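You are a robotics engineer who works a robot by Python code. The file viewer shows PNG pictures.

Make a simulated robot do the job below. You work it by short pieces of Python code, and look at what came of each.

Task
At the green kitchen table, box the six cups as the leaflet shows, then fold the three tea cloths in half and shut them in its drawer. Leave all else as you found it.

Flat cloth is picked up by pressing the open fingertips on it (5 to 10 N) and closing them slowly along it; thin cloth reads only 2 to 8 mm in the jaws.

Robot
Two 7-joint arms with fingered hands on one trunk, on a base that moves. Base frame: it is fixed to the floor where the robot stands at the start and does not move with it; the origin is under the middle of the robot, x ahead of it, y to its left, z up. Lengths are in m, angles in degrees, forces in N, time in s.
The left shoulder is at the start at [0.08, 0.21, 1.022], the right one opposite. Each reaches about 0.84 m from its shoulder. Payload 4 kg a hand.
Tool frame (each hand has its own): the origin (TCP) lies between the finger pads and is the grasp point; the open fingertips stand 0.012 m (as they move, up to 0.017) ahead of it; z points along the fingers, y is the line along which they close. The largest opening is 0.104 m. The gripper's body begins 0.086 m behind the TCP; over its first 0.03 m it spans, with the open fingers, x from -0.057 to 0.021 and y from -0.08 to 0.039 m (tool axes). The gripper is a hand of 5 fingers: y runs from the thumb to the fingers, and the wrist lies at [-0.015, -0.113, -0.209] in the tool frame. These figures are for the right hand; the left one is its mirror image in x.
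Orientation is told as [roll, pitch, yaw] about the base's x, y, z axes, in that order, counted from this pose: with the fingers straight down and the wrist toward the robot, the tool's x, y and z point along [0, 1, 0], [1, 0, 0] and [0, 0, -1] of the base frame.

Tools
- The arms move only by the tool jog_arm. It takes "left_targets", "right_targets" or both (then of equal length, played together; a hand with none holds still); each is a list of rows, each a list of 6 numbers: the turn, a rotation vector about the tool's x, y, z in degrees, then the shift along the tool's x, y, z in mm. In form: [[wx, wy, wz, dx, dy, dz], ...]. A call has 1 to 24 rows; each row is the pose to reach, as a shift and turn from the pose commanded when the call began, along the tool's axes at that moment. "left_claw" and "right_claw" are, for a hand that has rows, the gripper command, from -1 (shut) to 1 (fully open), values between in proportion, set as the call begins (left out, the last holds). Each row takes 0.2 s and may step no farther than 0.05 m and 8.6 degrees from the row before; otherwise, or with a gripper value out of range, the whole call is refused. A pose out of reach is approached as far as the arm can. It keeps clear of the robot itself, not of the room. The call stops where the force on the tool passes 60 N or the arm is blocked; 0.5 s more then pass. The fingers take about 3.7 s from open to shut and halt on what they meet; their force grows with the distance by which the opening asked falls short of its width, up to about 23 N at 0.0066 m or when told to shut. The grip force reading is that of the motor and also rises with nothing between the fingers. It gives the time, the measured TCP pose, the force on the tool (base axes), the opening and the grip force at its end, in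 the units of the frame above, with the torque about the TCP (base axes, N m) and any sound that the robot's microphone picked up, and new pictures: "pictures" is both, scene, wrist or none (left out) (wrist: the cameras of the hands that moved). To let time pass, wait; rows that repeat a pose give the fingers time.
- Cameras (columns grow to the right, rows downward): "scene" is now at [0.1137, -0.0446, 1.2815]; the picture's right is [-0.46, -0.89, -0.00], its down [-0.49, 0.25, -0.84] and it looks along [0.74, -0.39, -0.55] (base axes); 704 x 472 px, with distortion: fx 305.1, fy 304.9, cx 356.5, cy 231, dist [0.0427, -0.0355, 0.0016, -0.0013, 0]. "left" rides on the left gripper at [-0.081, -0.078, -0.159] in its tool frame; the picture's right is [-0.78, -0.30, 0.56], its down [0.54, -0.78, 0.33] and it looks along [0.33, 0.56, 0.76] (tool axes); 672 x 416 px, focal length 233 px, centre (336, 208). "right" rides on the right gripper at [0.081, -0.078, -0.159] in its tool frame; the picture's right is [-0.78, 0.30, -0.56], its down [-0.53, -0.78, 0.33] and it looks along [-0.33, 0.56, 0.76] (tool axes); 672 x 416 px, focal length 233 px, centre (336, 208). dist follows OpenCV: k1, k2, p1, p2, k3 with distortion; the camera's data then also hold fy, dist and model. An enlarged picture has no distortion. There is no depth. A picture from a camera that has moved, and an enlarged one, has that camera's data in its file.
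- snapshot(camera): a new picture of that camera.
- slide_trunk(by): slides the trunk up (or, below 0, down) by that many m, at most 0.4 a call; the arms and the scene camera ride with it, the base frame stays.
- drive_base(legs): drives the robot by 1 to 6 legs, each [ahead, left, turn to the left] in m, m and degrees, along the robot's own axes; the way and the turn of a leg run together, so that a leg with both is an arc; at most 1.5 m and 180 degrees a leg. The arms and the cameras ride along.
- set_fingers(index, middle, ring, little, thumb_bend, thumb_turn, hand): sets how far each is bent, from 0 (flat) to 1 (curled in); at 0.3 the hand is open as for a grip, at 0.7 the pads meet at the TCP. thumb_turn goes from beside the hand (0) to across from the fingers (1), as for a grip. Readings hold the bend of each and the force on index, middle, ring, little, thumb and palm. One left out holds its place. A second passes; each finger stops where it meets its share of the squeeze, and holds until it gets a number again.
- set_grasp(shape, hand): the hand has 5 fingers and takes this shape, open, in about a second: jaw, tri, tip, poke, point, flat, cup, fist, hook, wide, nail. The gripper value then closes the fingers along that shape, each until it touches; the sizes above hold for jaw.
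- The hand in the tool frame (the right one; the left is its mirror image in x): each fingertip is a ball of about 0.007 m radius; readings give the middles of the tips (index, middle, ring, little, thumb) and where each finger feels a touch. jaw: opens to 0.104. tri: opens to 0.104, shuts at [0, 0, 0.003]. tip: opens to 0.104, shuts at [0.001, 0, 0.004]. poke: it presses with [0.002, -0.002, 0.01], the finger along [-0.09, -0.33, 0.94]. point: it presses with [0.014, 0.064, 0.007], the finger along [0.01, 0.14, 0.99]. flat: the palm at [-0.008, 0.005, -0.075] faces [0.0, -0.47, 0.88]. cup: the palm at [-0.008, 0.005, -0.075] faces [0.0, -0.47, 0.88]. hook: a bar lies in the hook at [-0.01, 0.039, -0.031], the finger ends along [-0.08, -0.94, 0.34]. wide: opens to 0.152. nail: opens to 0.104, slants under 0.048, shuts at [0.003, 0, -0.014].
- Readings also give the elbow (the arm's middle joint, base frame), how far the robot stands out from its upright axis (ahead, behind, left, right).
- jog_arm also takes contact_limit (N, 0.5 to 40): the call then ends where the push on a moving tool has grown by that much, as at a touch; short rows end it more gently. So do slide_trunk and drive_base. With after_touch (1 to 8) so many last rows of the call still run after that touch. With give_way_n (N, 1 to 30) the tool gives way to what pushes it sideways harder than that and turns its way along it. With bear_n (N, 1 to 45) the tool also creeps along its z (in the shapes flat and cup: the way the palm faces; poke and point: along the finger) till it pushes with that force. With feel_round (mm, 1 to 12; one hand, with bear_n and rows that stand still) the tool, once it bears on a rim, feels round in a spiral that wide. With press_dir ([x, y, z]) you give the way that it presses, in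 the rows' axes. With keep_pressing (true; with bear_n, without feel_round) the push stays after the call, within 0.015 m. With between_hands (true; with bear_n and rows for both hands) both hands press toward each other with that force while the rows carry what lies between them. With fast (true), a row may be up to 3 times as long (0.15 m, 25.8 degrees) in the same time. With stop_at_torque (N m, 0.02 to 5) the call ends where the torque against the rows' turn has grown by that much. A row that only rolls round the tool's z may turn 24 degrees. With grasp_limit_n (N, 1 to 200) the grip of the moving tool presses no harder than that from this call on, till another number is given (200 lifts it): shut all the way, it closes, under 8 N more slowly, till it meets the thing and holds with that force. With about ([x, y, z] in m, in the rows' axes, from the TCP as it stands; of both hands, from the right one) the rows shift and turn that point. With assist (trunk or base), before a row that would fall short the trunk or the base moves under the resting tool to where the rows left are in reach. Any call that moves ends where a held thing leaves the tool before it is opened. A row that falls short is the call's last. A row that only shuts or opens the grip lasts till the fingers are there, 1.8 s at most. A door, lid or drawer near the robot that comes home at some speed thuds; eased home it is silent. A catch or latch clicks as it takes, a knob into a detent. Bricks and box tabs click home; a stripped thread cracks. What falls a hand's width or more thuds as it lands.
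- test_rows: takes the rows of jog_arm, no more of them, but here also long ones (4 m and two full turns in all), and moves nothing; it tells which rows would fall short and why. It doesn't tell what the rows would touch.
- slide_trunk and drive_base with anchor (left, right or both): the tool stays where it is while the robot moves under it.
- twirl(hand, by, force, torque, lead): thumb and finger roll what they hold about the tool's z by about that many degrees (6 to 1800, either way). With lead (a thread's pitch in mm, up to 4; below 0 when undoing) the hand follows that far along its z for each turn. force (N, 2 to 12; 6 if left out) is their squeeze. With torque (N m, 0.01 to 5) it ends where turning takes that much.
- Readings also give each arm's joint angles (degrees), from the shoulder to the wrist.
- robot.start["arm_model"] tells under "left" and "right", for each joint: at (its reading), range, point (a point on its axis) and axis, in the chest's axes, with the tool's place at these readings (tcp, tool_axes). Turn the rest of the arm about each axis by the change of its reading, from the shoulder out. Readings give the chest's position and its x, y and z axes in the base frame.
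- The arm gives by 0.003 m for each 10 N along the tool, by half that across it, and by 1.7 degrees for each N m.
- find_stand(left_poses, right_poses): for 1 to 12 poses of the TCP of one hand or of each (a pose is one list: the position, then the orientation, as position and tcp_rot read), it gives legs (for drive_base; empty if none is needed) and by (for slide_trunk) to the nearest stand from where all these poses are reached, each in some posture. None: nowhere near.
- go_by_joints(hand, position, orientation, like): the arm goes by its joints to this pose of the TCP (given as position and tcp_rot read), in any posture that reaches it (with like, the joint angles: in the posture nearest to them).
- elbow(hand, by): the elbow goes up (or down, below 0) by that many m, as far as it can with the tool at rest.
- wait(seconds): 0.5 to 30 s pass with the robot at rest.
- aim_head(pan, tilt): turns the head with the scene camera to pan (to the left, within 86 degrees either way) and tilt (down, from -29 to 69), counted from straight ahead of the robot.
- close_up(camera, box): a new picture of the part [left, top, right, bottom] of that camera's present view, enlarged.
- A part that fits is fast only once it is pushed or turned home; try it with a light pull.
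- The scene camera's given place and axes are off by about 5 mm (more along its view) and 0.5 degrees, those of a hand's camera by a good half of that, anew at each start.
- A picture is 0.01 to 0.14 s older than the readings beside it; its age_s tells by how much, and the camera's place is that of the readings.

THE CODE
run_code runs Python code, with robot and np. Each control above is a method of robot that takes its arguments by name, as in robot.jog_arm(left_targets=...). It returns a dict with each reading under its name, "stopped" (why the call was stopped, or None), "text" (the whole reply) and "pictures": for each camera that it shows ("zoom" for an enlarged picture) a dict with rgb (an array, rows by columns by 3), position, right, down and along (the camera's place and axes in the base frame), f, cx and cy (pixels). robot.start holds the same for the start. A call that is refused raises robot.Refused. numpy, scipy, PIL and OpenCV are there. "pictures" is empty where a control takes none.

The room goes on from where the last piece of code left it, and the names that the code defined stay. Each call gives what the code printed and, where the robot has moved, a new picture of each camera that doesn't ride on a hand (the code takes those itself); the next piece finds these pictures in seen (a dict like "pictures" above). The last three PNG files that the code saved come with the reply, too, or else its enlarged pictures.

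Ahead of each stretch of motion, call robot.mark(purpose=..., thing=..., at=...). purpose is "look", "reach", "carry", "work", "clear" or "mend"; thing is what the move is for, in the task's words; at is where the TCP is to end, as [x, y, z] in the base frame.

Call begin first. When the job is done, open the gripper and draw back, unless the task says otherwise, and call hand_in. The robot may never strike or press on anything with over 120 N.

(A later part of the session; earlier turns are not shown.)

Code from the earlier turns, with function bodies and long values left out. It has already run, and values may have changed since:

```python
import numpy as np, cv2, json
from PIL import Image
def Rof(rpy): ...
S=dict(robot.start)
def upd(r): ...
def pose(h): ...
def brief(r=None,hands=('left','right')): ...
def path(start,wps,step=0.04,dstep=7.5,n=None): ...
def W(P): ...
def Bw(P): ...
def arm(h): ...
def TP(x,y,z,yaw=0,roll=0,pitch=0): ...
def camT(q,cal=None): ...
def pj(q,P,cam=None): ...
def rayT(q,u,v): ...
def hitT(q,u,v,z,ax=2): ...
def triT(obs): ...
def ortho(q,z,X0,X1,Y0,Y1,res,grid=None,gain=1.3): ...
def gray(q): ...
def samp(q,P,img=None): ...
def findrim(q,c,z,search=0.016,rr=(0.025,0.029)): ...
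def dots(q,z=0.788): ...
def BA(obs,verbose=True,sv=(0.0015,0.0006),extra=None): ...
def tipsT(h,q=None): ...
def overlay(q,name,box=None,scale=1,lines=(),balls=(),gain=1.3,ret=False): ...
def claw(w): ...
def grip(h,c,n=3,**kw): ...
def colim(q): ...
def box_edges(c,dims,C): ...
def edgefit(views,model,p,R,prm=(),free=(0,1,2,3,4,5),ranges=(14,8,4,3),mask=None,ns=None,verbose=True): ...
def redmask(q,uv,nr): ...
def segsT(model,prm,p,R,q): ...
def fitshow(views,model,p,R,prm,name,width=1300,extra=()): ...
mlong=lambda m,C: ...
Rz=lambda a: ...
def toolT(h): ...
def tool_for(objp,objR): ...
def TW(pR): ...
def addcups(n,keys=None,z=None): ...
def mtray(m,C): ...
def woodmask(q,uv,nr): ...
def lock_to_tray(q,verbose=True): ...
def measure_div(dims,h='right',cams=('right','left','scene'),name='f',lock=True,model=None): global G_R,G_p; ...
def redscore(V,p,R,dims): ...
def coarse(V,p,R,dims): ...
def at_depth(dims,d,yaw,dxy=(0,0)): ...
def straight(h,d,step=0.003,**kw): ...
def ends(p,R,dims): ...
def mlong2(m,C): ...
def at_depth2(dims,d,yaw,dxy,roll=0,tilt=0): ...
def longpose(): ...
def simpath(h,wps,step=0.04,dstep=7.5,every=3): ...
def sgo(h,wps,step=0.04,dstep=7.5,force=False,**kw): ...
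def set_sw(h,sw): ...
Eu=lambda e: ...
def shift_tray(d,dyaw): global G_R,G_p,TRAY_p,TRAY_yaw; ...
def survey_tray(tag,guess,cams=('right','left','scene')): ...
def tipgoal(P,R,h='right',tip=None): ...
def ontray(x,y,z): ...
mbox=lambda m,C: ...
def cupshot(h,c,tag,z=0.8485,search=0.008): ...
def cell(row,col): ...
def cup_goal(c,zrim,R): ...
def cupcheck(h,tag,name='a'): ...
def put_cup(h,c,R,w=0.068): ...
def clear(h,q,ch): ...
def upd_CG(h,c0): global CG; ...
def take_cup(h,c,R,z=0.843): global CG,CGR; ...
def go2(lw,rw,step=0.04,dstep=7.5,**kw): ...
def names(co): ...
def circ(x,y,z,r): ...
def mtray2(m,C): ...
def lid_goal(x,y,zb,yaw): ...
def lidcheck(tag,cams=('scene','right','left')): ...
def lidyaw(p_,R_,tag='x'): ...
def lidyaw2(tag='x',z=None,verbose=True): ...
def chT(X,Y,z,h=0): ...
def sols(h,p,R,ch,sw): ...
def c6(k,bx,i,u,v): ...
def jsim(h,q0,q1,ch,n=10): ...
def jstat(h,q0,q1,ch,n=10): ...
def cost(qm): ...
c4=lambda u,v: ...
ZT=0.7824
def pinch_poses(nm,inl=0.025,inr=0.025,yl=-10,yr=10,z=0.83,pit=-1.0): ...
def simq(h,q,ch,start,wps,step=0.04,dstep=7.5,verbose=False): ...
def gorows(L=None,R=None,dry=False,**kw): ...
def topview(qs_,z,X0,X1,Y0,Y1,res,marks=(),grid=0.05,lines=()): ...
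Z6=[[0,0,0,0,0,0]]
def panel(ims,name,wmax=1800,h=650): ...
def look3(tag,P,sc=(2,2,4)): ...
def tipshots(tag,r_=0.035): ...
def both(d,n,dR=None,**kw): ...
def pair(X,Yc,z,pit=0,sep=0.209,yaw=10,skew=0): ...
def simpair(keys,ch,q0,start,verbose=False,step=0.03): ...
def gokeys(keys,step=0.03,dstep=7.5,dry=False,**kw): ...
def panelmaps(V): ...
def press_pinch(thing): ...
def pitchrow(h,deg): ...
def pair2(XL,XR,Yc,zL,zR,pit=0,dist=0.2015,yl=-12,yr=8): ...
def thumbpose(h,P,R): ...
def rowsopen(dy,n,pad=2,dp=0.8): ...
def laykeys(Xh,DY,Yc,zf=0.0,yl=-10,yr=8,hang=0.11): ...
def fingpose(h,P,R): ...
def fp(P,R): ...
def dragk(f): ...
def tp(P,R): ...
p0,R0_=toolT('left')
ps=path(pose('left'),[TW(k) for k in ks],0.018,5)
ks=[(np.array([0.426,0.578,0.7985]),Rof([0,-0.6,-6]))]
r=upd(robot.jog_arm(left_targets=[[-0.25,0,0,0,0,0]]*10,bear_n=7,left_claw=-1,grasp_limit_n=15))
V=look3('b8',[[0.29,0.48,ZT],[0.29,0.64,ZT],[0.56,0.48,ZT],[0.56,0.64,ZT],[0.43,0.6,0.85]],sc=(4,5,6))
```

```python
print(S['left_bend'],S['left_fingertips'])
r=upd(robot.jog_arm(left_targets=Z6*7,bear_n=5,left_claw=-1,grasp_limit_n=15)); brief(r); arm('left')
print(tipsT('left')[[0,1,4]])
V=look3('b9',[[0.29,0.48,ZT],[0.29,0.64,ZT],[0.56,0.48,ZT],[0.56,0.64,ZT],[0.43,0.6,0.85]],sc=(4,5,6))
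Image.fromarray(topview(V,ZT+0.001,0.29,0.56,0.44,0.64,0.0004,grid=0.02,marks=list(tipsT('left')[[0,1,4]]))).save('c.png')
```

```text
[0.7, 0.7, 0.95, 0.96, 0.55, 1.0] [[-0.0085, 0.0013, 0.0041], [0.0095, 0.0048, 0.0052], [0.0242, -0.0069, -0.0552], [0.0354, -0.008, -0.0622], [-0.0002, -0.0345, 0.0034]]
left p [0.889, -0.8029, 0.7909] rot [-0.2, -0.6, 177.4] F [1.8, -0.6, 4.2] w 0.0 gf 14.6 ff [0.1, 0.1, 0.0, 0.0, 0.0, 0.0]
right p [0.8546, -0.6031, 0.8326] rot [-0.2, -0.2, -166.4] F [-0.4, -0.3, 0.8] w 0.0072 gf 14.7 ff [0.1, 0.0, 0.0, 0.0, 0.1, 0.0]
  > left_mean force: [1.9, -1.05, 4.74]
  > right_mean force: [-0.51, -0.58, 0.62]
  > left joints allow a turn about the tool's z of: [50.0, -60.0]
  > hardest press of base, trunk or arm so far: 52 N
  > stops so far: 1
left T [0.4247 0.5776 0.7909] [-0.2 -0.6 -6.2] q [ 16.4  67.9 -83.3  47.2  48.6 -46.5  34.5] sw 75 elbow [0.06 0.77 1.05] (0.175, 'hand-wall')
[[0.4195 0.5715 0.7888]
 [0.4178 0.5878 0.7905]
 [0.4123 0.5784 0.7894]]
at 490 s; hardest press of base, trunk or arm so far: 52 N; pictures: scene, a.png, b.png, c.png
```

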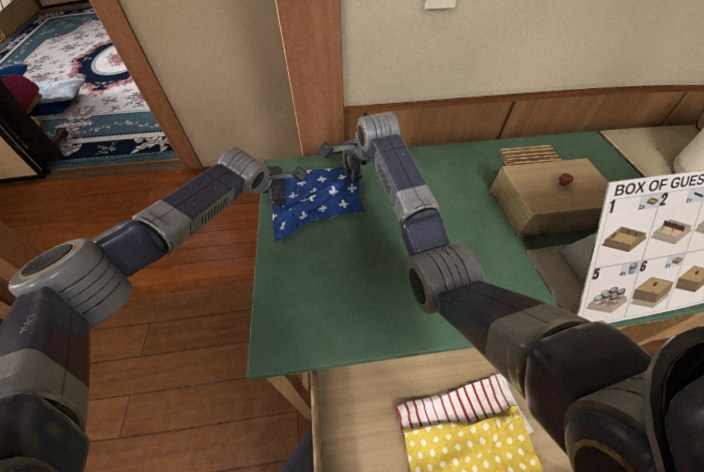

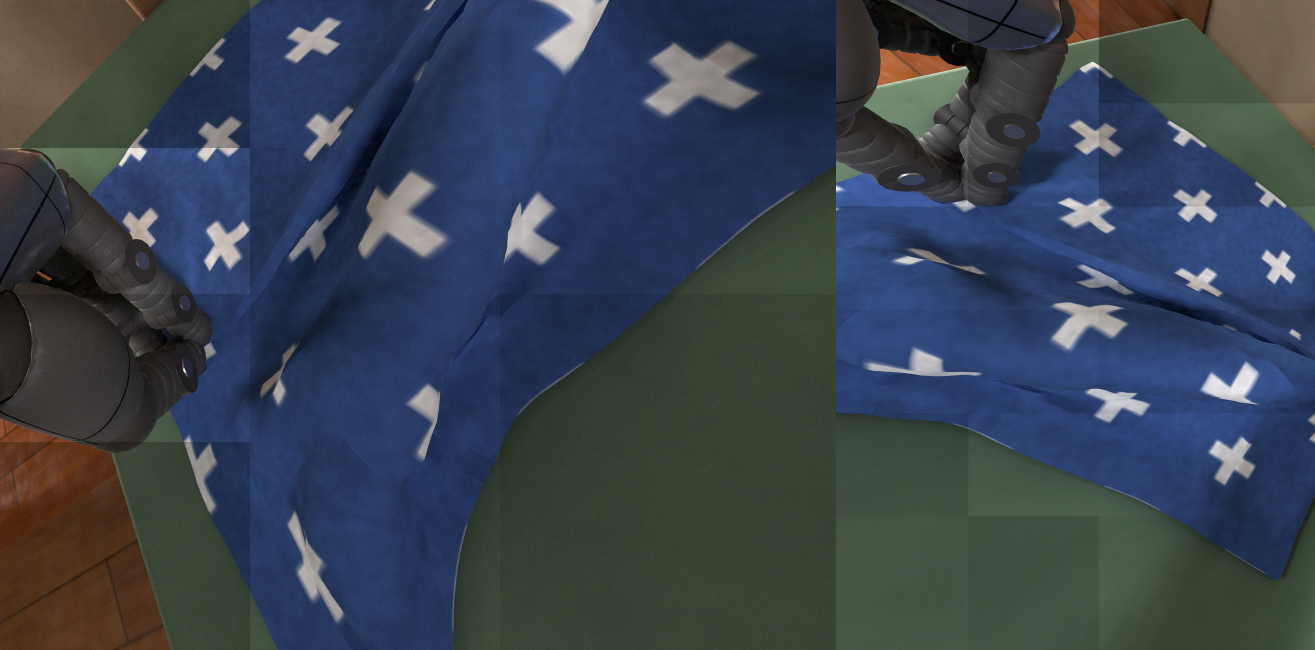

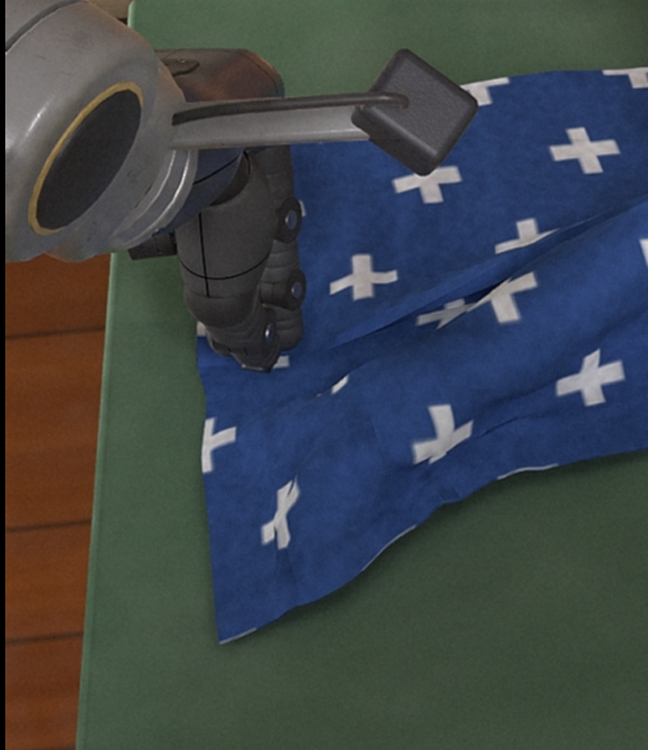

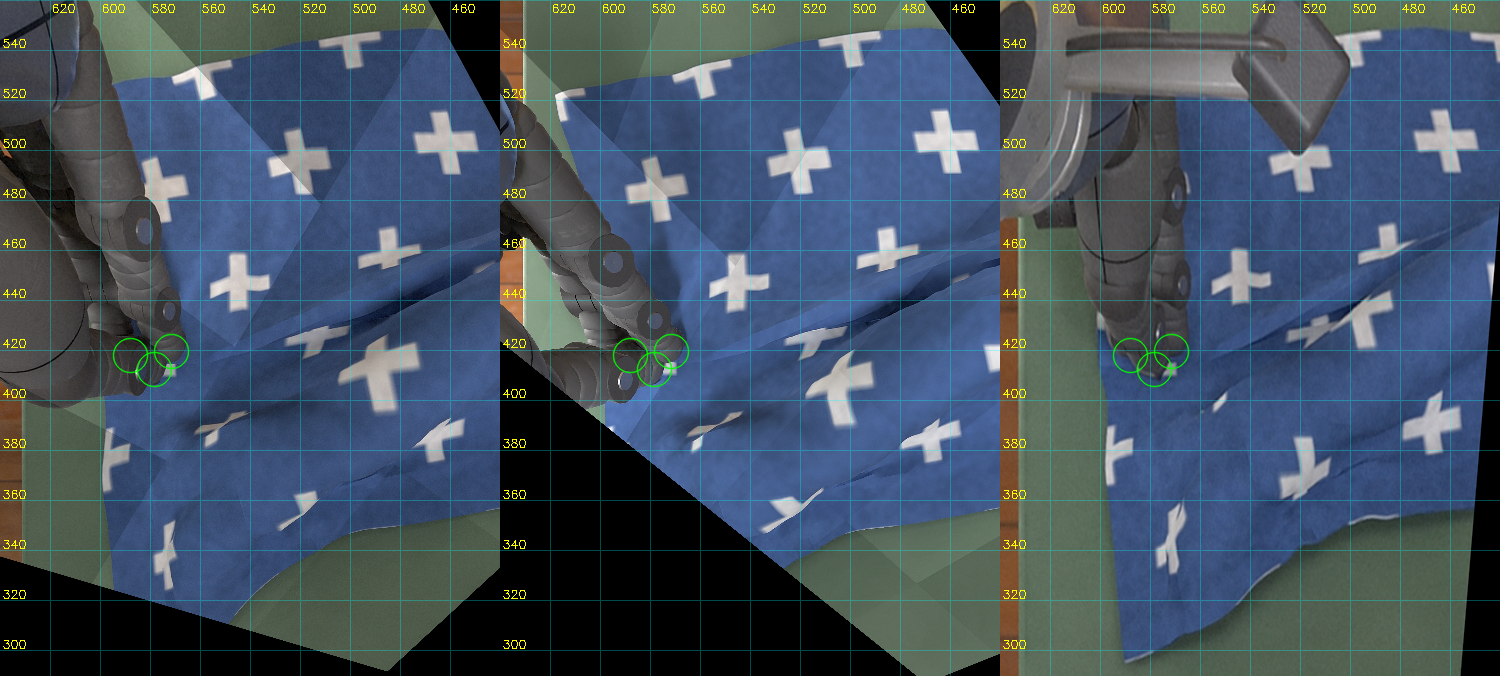

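```python
robot.mark(purpose="mend",thing="blue tea cloth",at=list(W([0.437,0.577,0.793])))
p0,R0_=toolT('left')
r=gorows([TW((p0+[0,0,0.008],R0_)),TW((p0+[0.002,0,0.02],Rof([0,-1.5,-6]))),TW((p0+[0.008,0,0.028],Rof([0,-2.7,-6])))],None)
print(S['left_bend'],S['left_fingertips'])
V=look3('b10',[[0.29,0.48,ZT],[0.29,0.64,ZT],[0.56,0.48,ZT],[0.56,0.64,ZT],[0.43,0.6,0.85]],sc=(4,5,6))
Image.fromarray(np.vstack([topview(V,z,0.29,0.56,0.44,0.64,0.0004,grid=0.02,marks=list(tipsT('left')[[0,1,4]])) for z in(ZT+0.001,ZT+0.011)])).save('c.png')
```

```text
every row is in reach
STOPPED: stopped in row 3 (left hand): the held thing left the tool; the commanded pose is now the measured one
left p [0.8807, -0.8028, 0.8173] rot [0.0, -2.8, 177.7] F [0.8, 0.6, -0.4] w 0.0 gf 15.4 ff [0.0, 0.0, 0.0, 0.1, 0.0, 0.0]
  > left joints allow a turn about the tool's z of: [60.0, -60.0]
  > hardest press of base, trunk or arm so far: 52 N
  > stops so far: 1
  > stopped in row 3 (left hand): the held thing left the tool; the commanded pose is now the measured one
left T [0.433  0.577  0.8173] [ 0.  -2.8 -5.9] q [ 17.3  69.6 -82.4  49.9  46.9 -47.8  36.2] sw 74 elbow [0.06 0.78 1.05] (0.171, 'hand-wall')
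[0.72, 0.74, 1.0, 1.0, 0.63, 1.0] [[-0.0073, -0.0032, 0.0019], [0.009, -0.0066, 0.0009], [0.0252, -0.0042, -0.0653], [0.0374, -0.0057, -0.0709], [-0.0012, -0.0109, 0.0014]]
at 490 s; hardest press of base, trunk or arm so far: 52 N; pictures: scene, a.png, b.png, c.png
```

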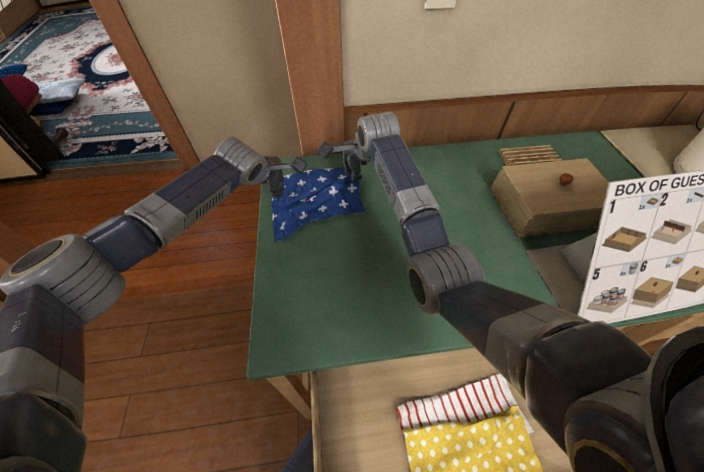

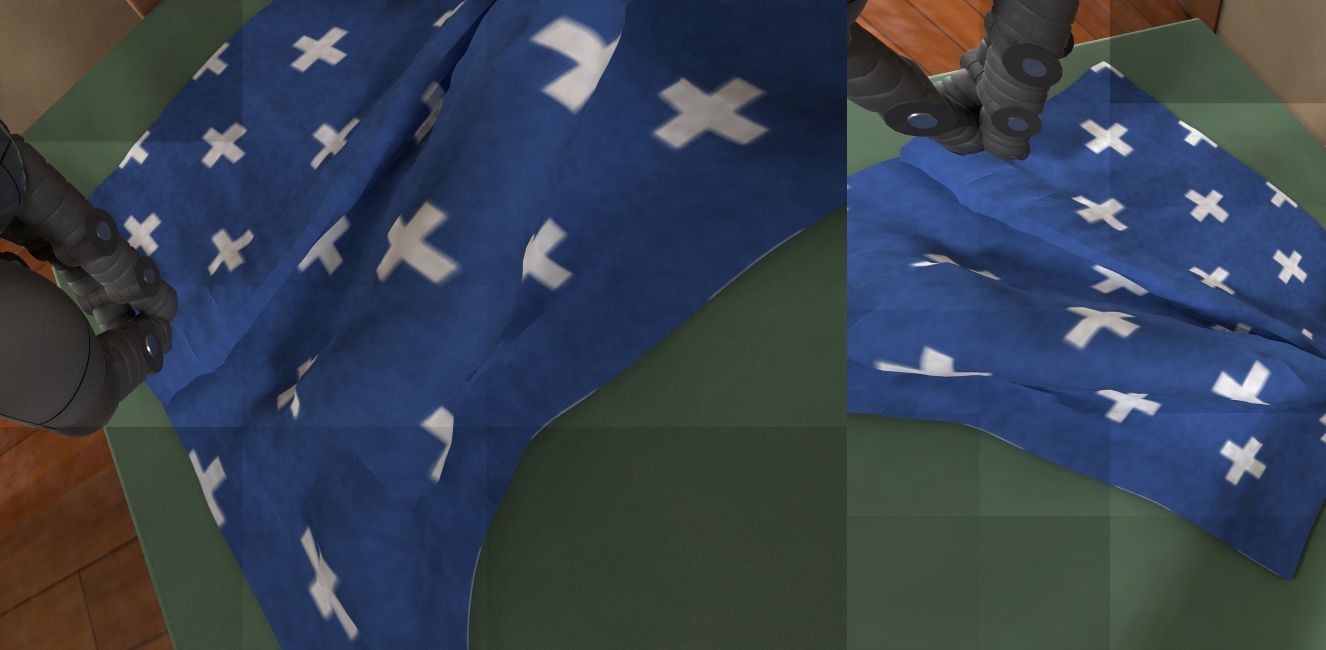

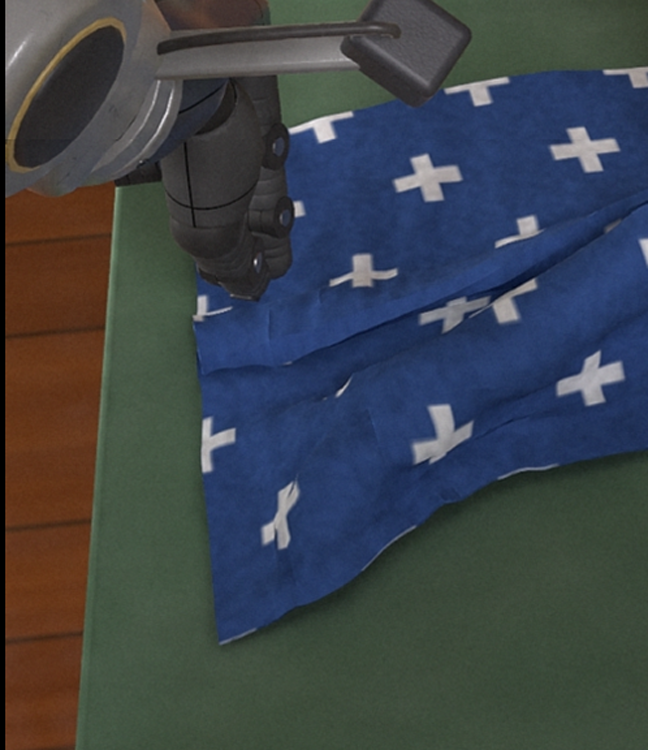

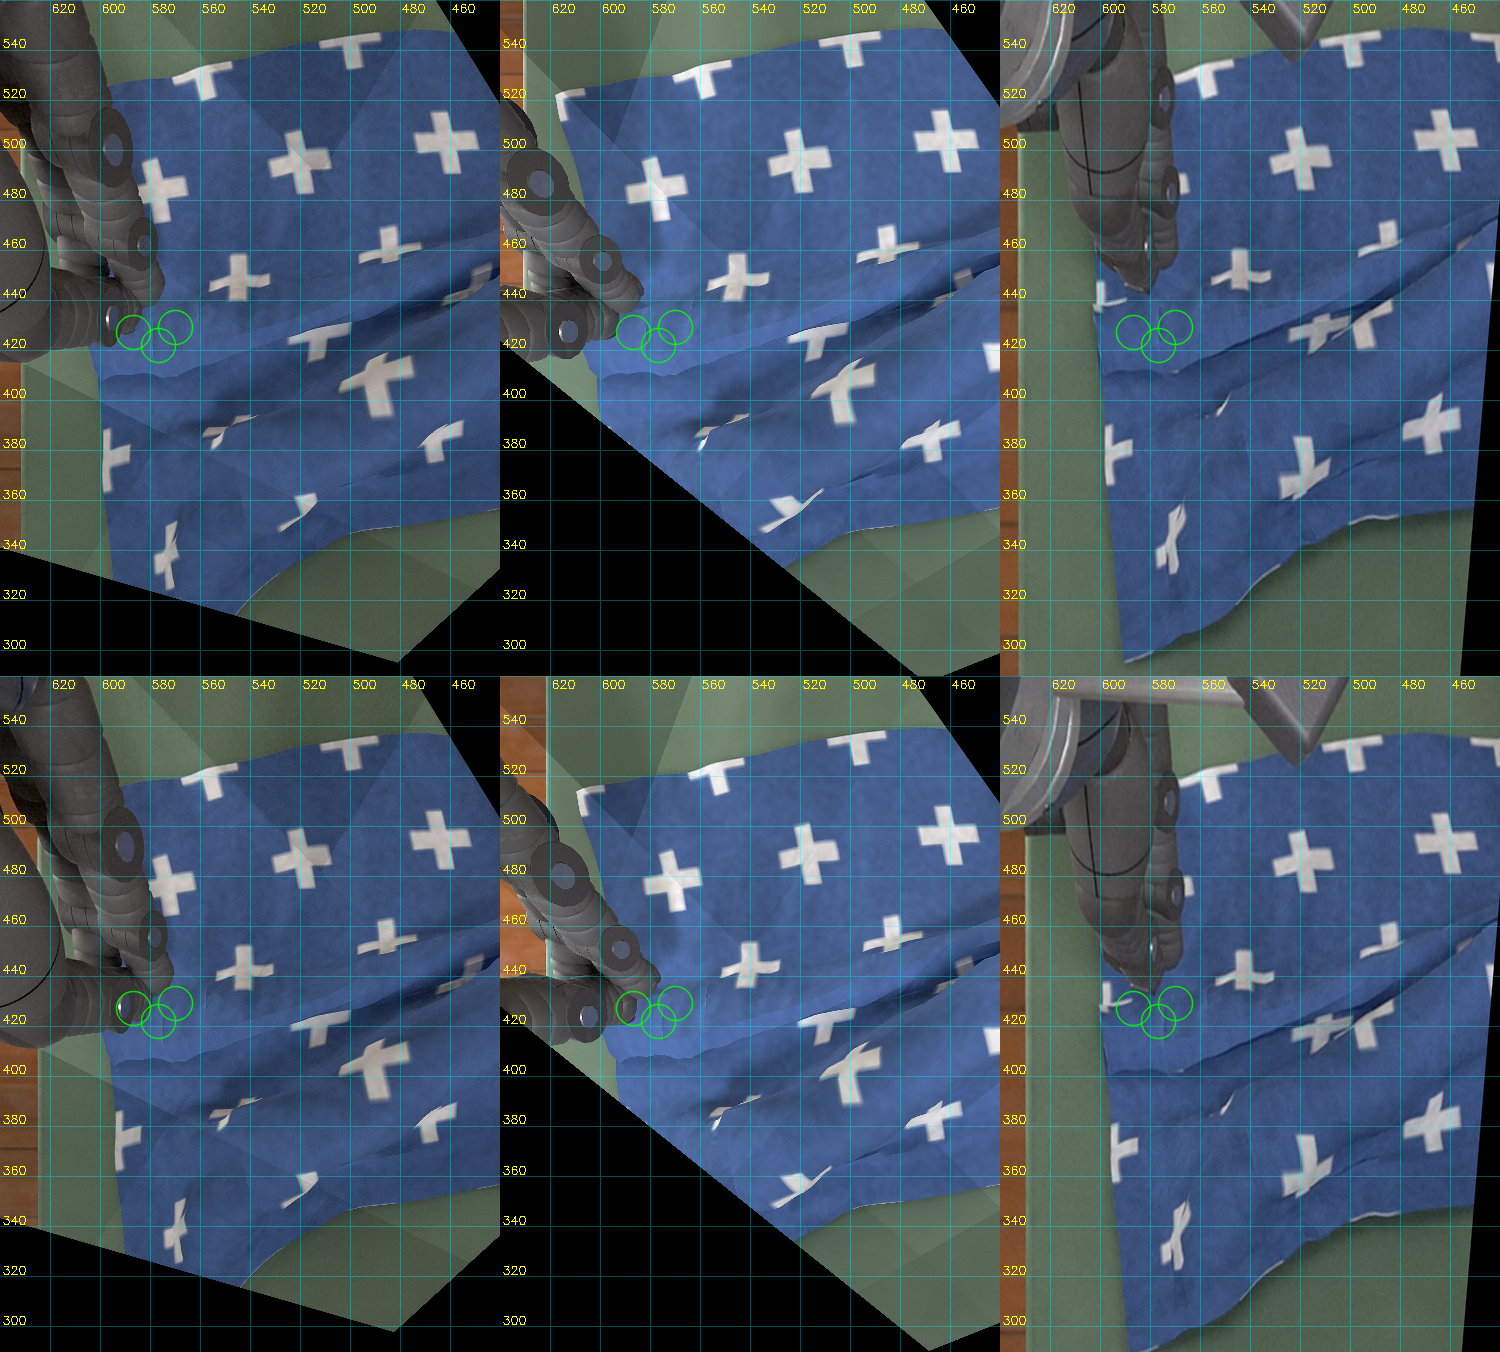

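```python
r=upd(robot.set_fingers(hand='left',index=0.67,middle=0.67,thumb_bend=0.33)); brief(r); print(S['left_bend'],S['left_fingertips']); print(tipsT('left')[[0,1,4]])
```

```text
left p [0.8809, -0.8028, 0.817] rot [0.0, -2.8, 177.7] F [0.8, 0.7, -0.4] w 0.048 gf 0.0 ff [0.0, 0.0, 0.1, 0.1, 0.1, 0.0]
right p [0.8544, -0.6032, 0.8322] rot [-0.2, -0.2, -166.4] F [-0.3, -0.5, 0.5] w 0.0072 gf 14.9 ff [0.0, 0.0, 0.1, 0.1, 0.0, 0.1]
  > left_mean force: [0.81, 0.64, -0.38]
  > right_mean force: [-0.3, -0.51, 0.56]
  > hardest press of base, trunk or arm so far: 52 N
  > stops so far: 1
[0.65, 0.67, 1.0, 1.0, 0.34, 1.0] [[-0.006, 0.0125, 0.0051], [0.0105, 0.0102, 0.0041], [0.0252, -0.0042, -0.0653], [0.0374, -0.0057, -0.0709], [0.0064, -0.0491, 0.003]]
[[0.4448 0.5698 0.8125]
 [0.4442 0.5864 0.8134]
 [0.3848 0.5884 0.8116]]
at 492 s; hardest press of base, trunk or arm so far: 52 N; pictures: scene
```

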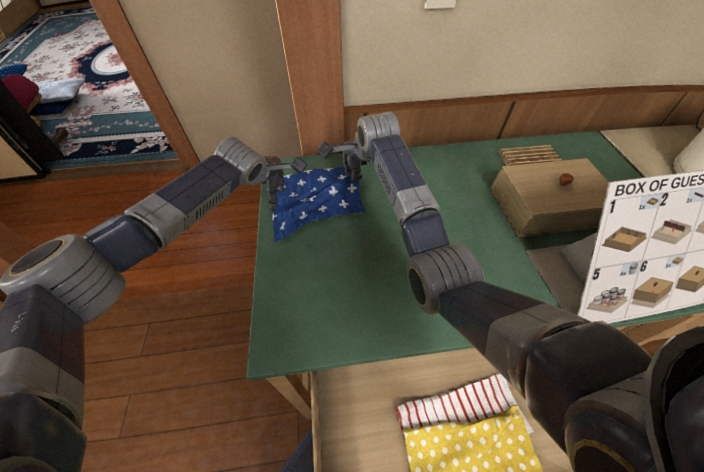

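```python
ks=[(np.array([0.4355,0.573,0.799]),Rof([0,-2.3,-5]))]
r=gorows(path(pose('left'),[TW(k) for k in ks],0.01,5),None)
r=upd(robot.jog_arm(left_targets=Z6*7,bear_n=7,keep_pressing=True)); brief(r,('left',)); arm('left'); print(tipsT('left')[[0,1,4]],S['left_torque'])
V=look3('b11',[[0.33,0.5,ZT],[0.33,0.63,ZT],[0.52,0.5,ZT],[0.52,0.63,ZT],[0.43,0.6,0.83]],sc=(5,6,6))
```

```text
every row is in reach
left p [0.8781, -0.7987, 0.799] rot [0.0, -2.2, 178.6] F [0.7, 0.1, 0.3] w 0.0521 gf 0.1 ff [0.0, 0.0, 0.0, 0.0, 0.0, 0.0]
  > left joints allow a turn about the tool's z of: [50.0, -60.0]
  > hardest press of base, trunk or arm so far: 52 N
  > stops so far: 1
left T [0.4353 0.5728 0.799 ] [ 0.  -2.2 -5. ] q [ 14.8  68.3 -82.1  45.9  46.4 -46.3  36.5] sw 74 elbow [0.07 0.77 1.05] (0.168, 'hand-wall')
left p [0.8773, -0.7984, 0.7924] rot [0.1, -2.1, 178.5] F [-0.7, 1.1, 7.2] w 0.0523 gf 0.0 ff [0.0, 0.0, 0.1, 0.0, 0.0, 0.0]
  > left_mean force: [0.05, 1.06, 4.02]
  > left_still pressing with: 7
  > right_mean force: [-0.3, -0.48, 0.57]
  > left joints allow a turn about the tool's z of: [50.0, -60.0]
  > hardest press of base, trunk or arm so far: 52 N
  > stops so far: 1
left T [0.4361 0.5724 0.7924] [ 0.1 -2.1 -5.1] q [ 14.1  67.7 -81.8  44.4  46.3 -45.5  35.9] sw 74 elbow [0.07 0.76 1.05] (0.167, 'hand-wall')
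[[0.4471 0.5654 0.7885]
 [0.4473 0.582  0.7887]
 [0.3822 0.5852 0.7888]] [-0.34, -0.22, 0.1]
at 494 s; hardest press of base, trunk or arm so far: 52 N; pictures: scene, a.png, b.png
```

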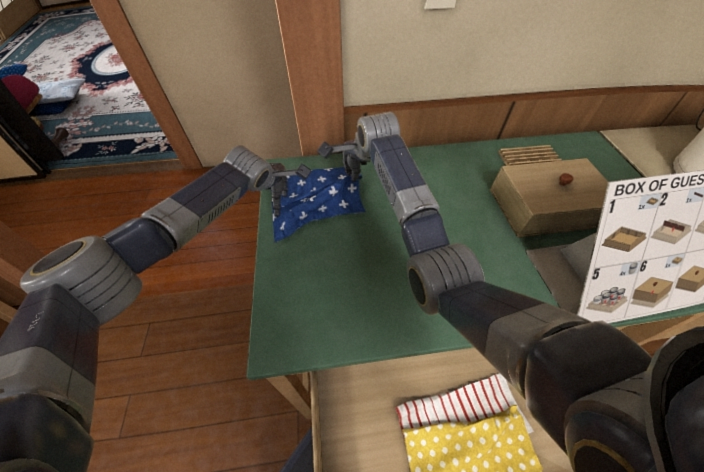

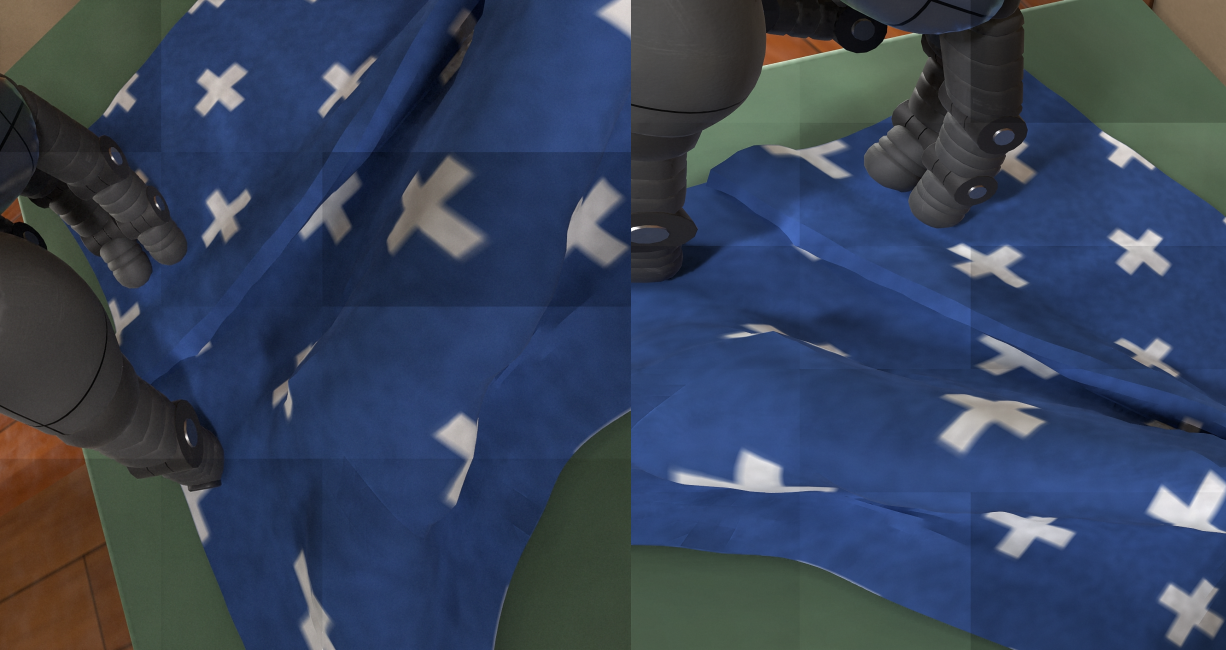

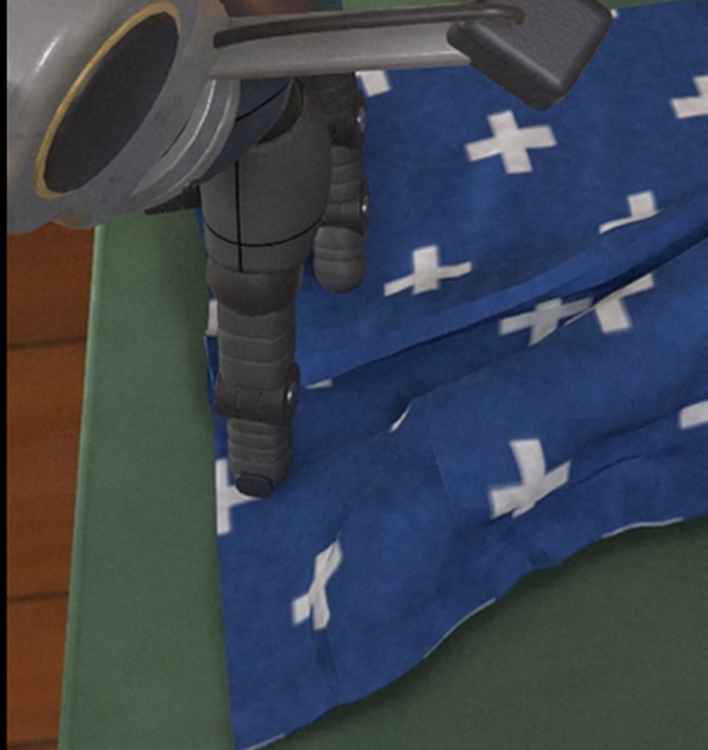

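```python
robot.mark(purpose="work",thing="blue tea cloth",at=list(W([0.436,0.572,0.93])))
r=upd(robot.set_fingers(hand='left',thumb_bend=0.52)); brief(r); print(S['left_bend'],S['left_fingertips']); print(tipsT('left')[[0,1,4]])
V=look3('b12',[[0.29,0.5,ZT],[0.29,0.63,ZT],[0.54,0.5,ZT],[0.54,0.63,ZT],[0.43,0.6,0.83]],sc=(5,6,6))
Image.fromarray(topview(V,ZT+0.001,0.29,0.56,0.44,0.64,0.0004,grid=0.02,marks=list(tipsT('left')[[0,1,4]]))).save('c.png')
```

```text
left p [0.8786, -0.7985, 0.7928] rot [0.1, -1.8, 178.5] F [3.9, 0.2, 8.2] w 0.0379 gf 0.0 ff [0.0, 0.1, 0.0, 0.2, 0.1, 0.0]
right p [0.855, -0.6032, 0.8327] rot [-0.2, -0.2, -166.4] F [-0.2, -0.6, 0.7] w 0.0072 gf 15.2 ff [0.0, 0.0, 0.0, 0.1, 0.0, 0.0]
  > left_mean force: [1.94, 0.66, 7.67]
  > right_mean force: [-0.3, -0.49, 0.57]
  > hardest press of base, trunk or arm so far: 52 N
  > stops so far: 1
[0.67, 0.67, 1.0, 1.0, 0.49, 1.0] [[-0.006, 0.0114, 0.0043], [0.0105, 0.0102, 0.0041], [0.0252, -0.0042, -0.0653], [0.0374, -0.0057, -0.0709], [0.0065, -0.0399, 0.0033]]
[[0.4458 0.5656 0.7888]
 [0.446  0.5822 0.789 ]
 [0.3957 0.5826 0.7883]]
at 496 s; hardest press of base, trunk or arm so far: 52 N; pictures: scene, a.png, b.png, c.png
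```

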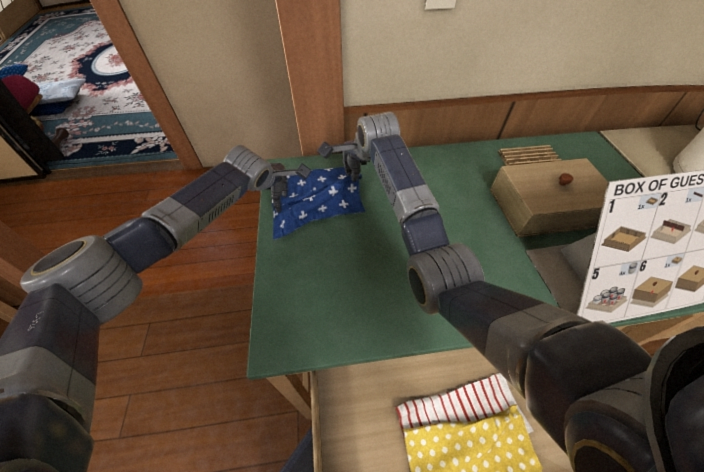

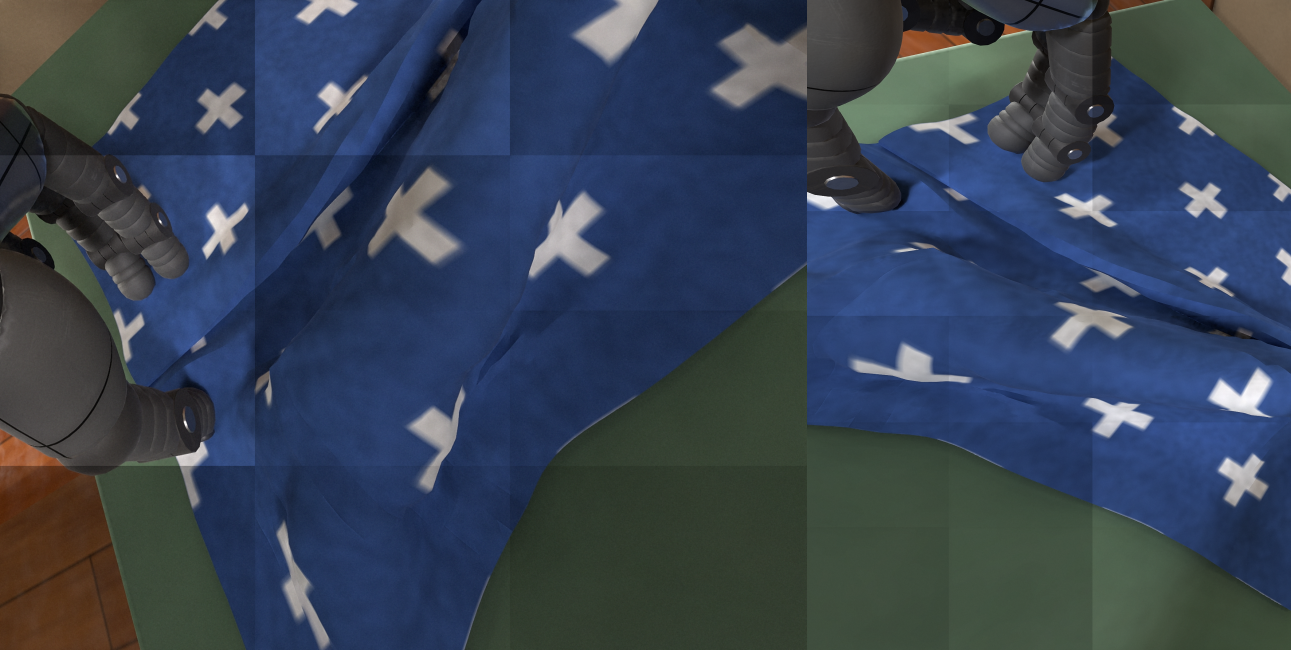

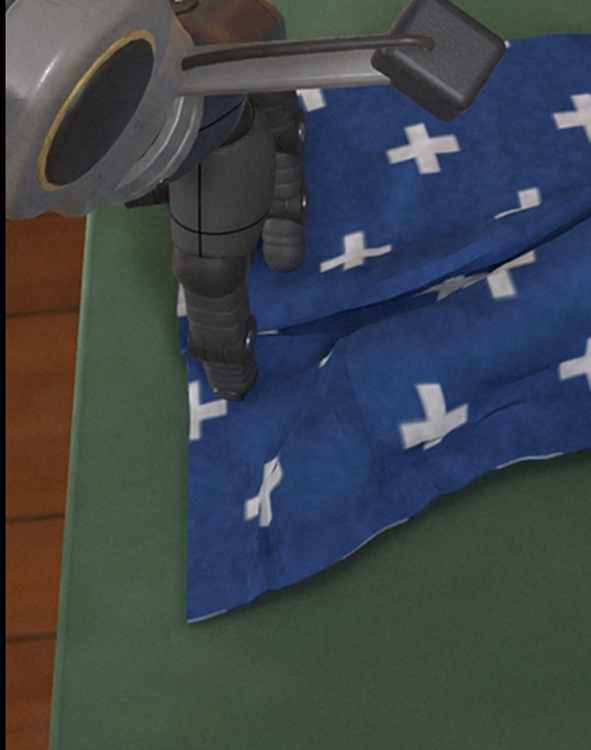

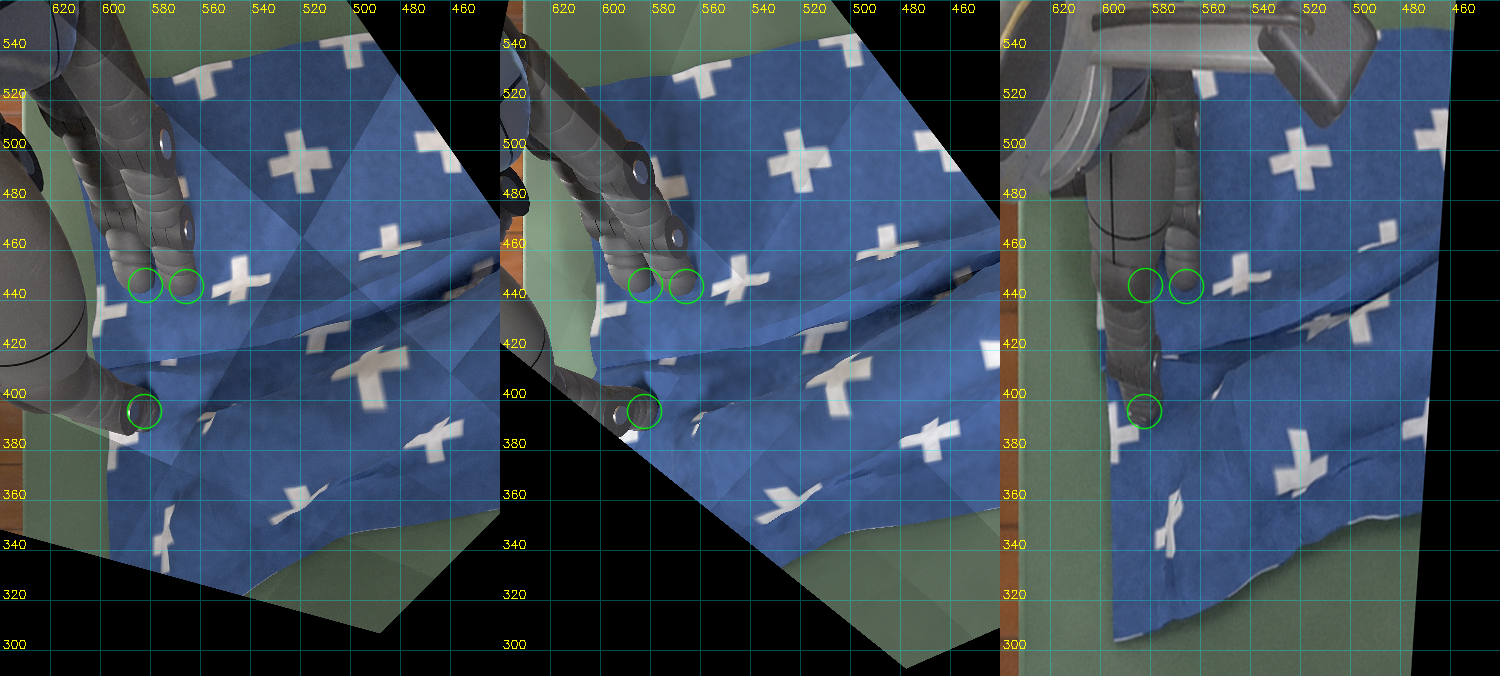

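```python
r=upd(robot.set_fingers(hand='left',thumb_bend=0.8)); brief(r); print(S['left_bend'],S['left_fingertips']); print(tipsT('left')[[0,1,4]])
V=look3('b13',[[0.29,0.5,ZT],[0.29,0.63,ZT],[0.54,0.5,ZT],[0.54,0.63,ZT],[0.43,0.6,0.83]],sc=(5,6,6))
Image.fromarray(topview(V,ZT+0.001,0.29,0.56,0.44,0.64,0.0004,grid=0.02,marks=list(tipsT('left')[[0,1,4]]))).save('c.png')
```

```text
left p [0.8784, -0.7983, 0.7927] rot [0.1, -1.9, 178.5] F [4.6, -0.2, 7.6] w 0.0199 gf 1.3 ff [0.0, 0.0, 0.0, 0.0, 1.9, 0.0]
right p [0.8549, -0.6031, 0.8328] rot [-0.2, -0.2, -166.4] F [-0.4, -0.8, 0.4] w 0.0072 gf 14.9 ff [0.0, 0.0, 0.0, 0.0, 0.0, 0.0]
  > left_mean force: [4.66, 0.11, 8.24]
  > left_touch: [-, -, -, -, [0.0007, -0.0266, 0.012]]
  > right_mean force: [-0.29, -0.59, 0.52]
  > hardest press of base, trunk or arm so far: 52 N
  > stops so far: 1
[0.67, 0.67, 1.0, 1.0, 0.58, 1.0] [[-0.006, 0.0114, 0.0043], [0.0105, 0.0102, 0.0041], [0.0252, -0.0042, -0.0653], [0.0374, -0.0057, -0.0709], [0.0036, -0.0222, 0.0016]]
[[0.4459 0.5654 0.7888]
 [0.4462 0.582  0.789 ]
 [0.4133 0.5779 0.7904]]
at 497 s; hardest press of base, trunk or arm so far: 52 N; pictures: scene, a.png, b.png, c.png
```

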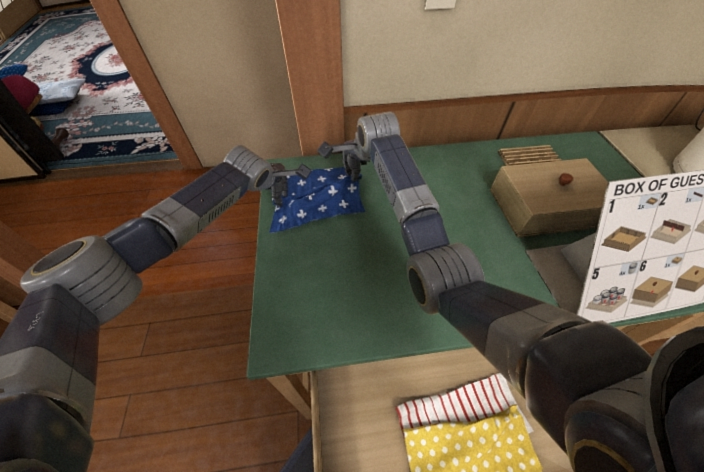

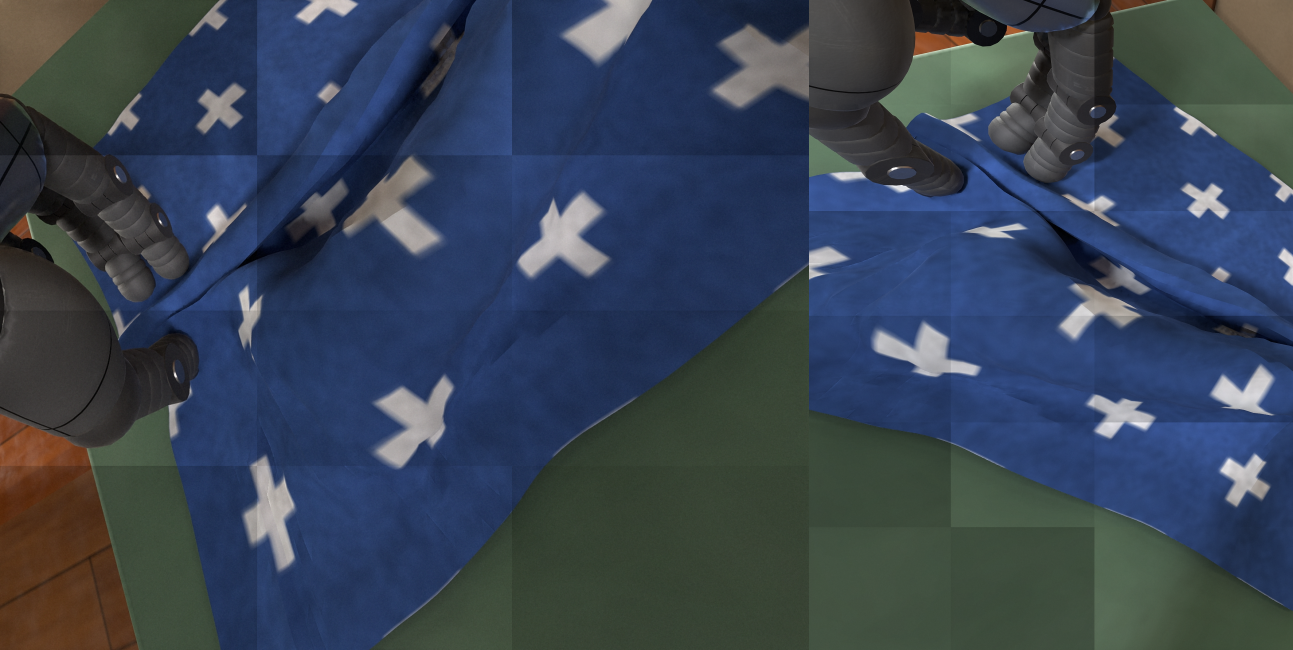

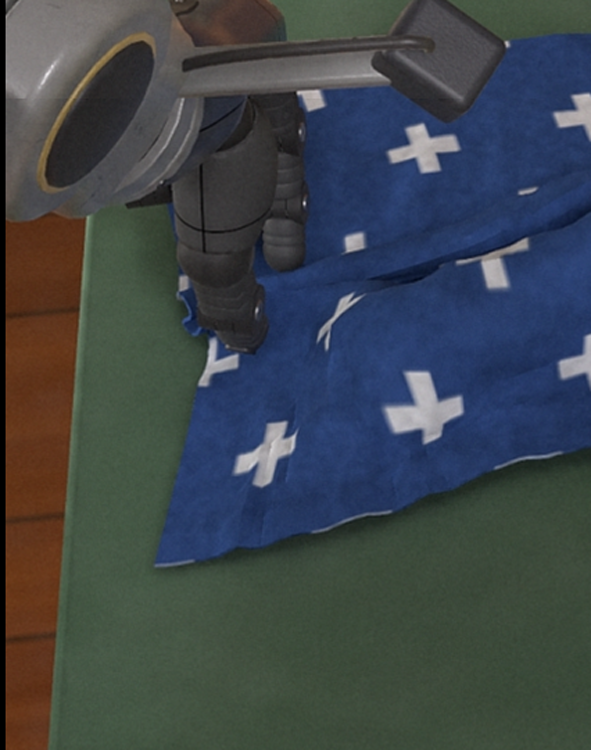

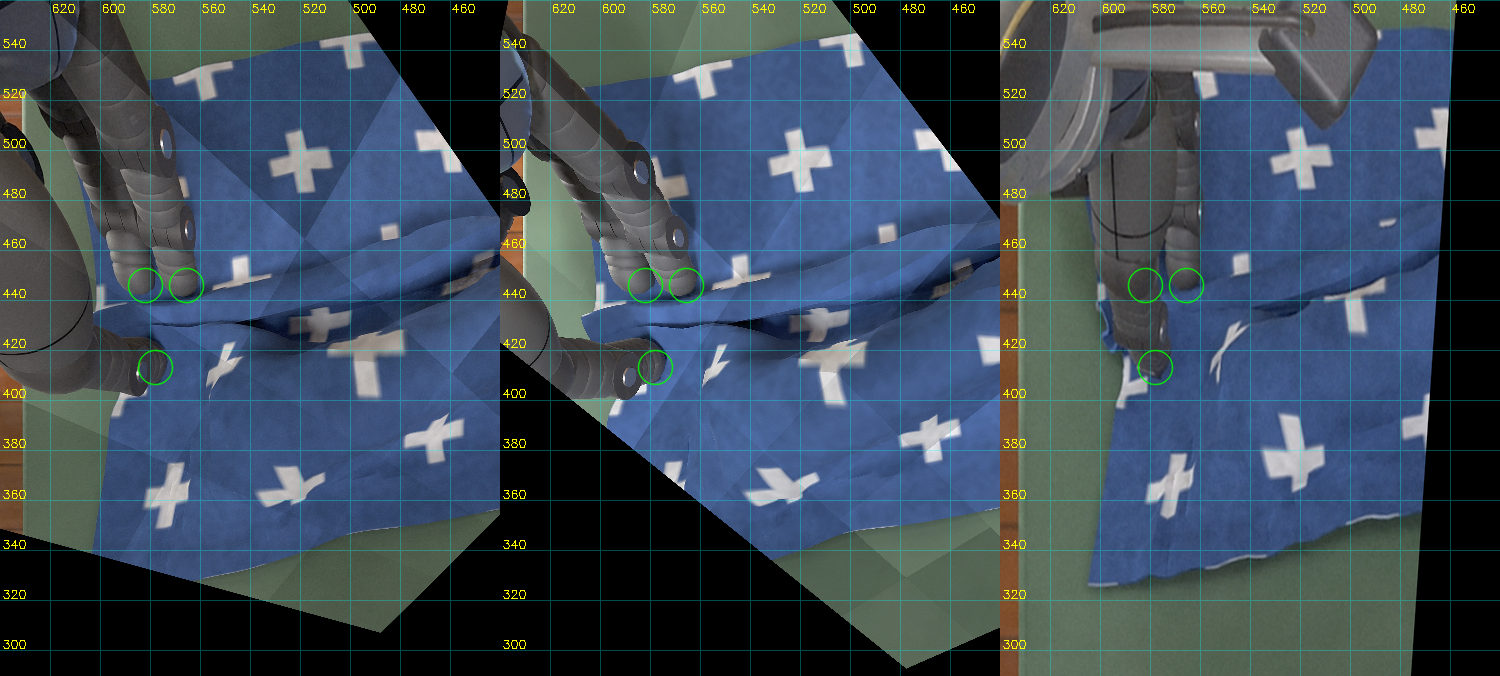

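```python
r=upd(robot.jog_arm(left_targets=Z6*7,bear_n=6,left_claw=-1,grasp_limit_n=15)); brief(r); arm('left')
print(S['left_bend'],S['left_fingertips']); print(tipsT('left')[[0,1,4]])
V=look3('b14',[[0.29,0.5,ZT],[0.29,0.63,ZT],[0.54,0.5,ZT],[0.54,0.63,ZT],[0.43,0.6,0.83]],sc=(5,6,6))
Image.fromarray(topview(V,ZT+0.001,0.29,0.56,0.44,0.64,0.0004,grid=0.02,marks=list(tipsT('left')[[0,1,4]]))).save('c.png')
```

```text
left p [0.8772, -0.7966, 0.7929] rot [-0.1, -2.3, 178.4] F [0.1, 2.5, 5.5] w 0.0014 gf 14.9 ff [0.1, 0.0, 0.0, 0.1, 0.1, 0.0]
right p [0.8546, -0.6027, 0.8324] rot [-0.1, -0.2, -166.4] F [-0.1, -1.0, 0.7] w 0.0072 gf 14.8 ff [0.0, 0.1, 0.1, 0.0, 0.0, 0.0]
  > left_mean force: [1.17, 0.8, 5.65]
  > right_mean force: [-0.26, -0.76, 0.48]
  > left joints allow a turn about the tool's z of: [50.0, -60.0]
  > hardest press of base, trunk or arm so far: 52 N
  > stops so far: 1
left T [0.4361 0.5706 0.7929] [-0.1 -2.3 -5.2] q [ 14.2  67.6 -81.8  44.7  46.  -45.2  36.2] sw 74 elbow [0.07 0.76 1.04] (0.167, 'hand-wall')
[0.71, 0.72, 1.0, 1.0, 0.63, 1.0] [[-0.0071, 0.0005, 0.0028], [0.0107, -0.002, 0.0018], [0.0253, -0.0058, -0.0642], [0.036, -0.0074, -0.0689], [-0.0005, -0.0143, 0.0018]]
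[[0.436  0.5635 0.7901]
 [0.4351 0.5815 0.791 ]
 [0.4219 0.5714 0.7905]]
at 498 s; hardest press of base, trunk or arm so far: 52 N; pictures: scene, a.png, b.png, c.png
```

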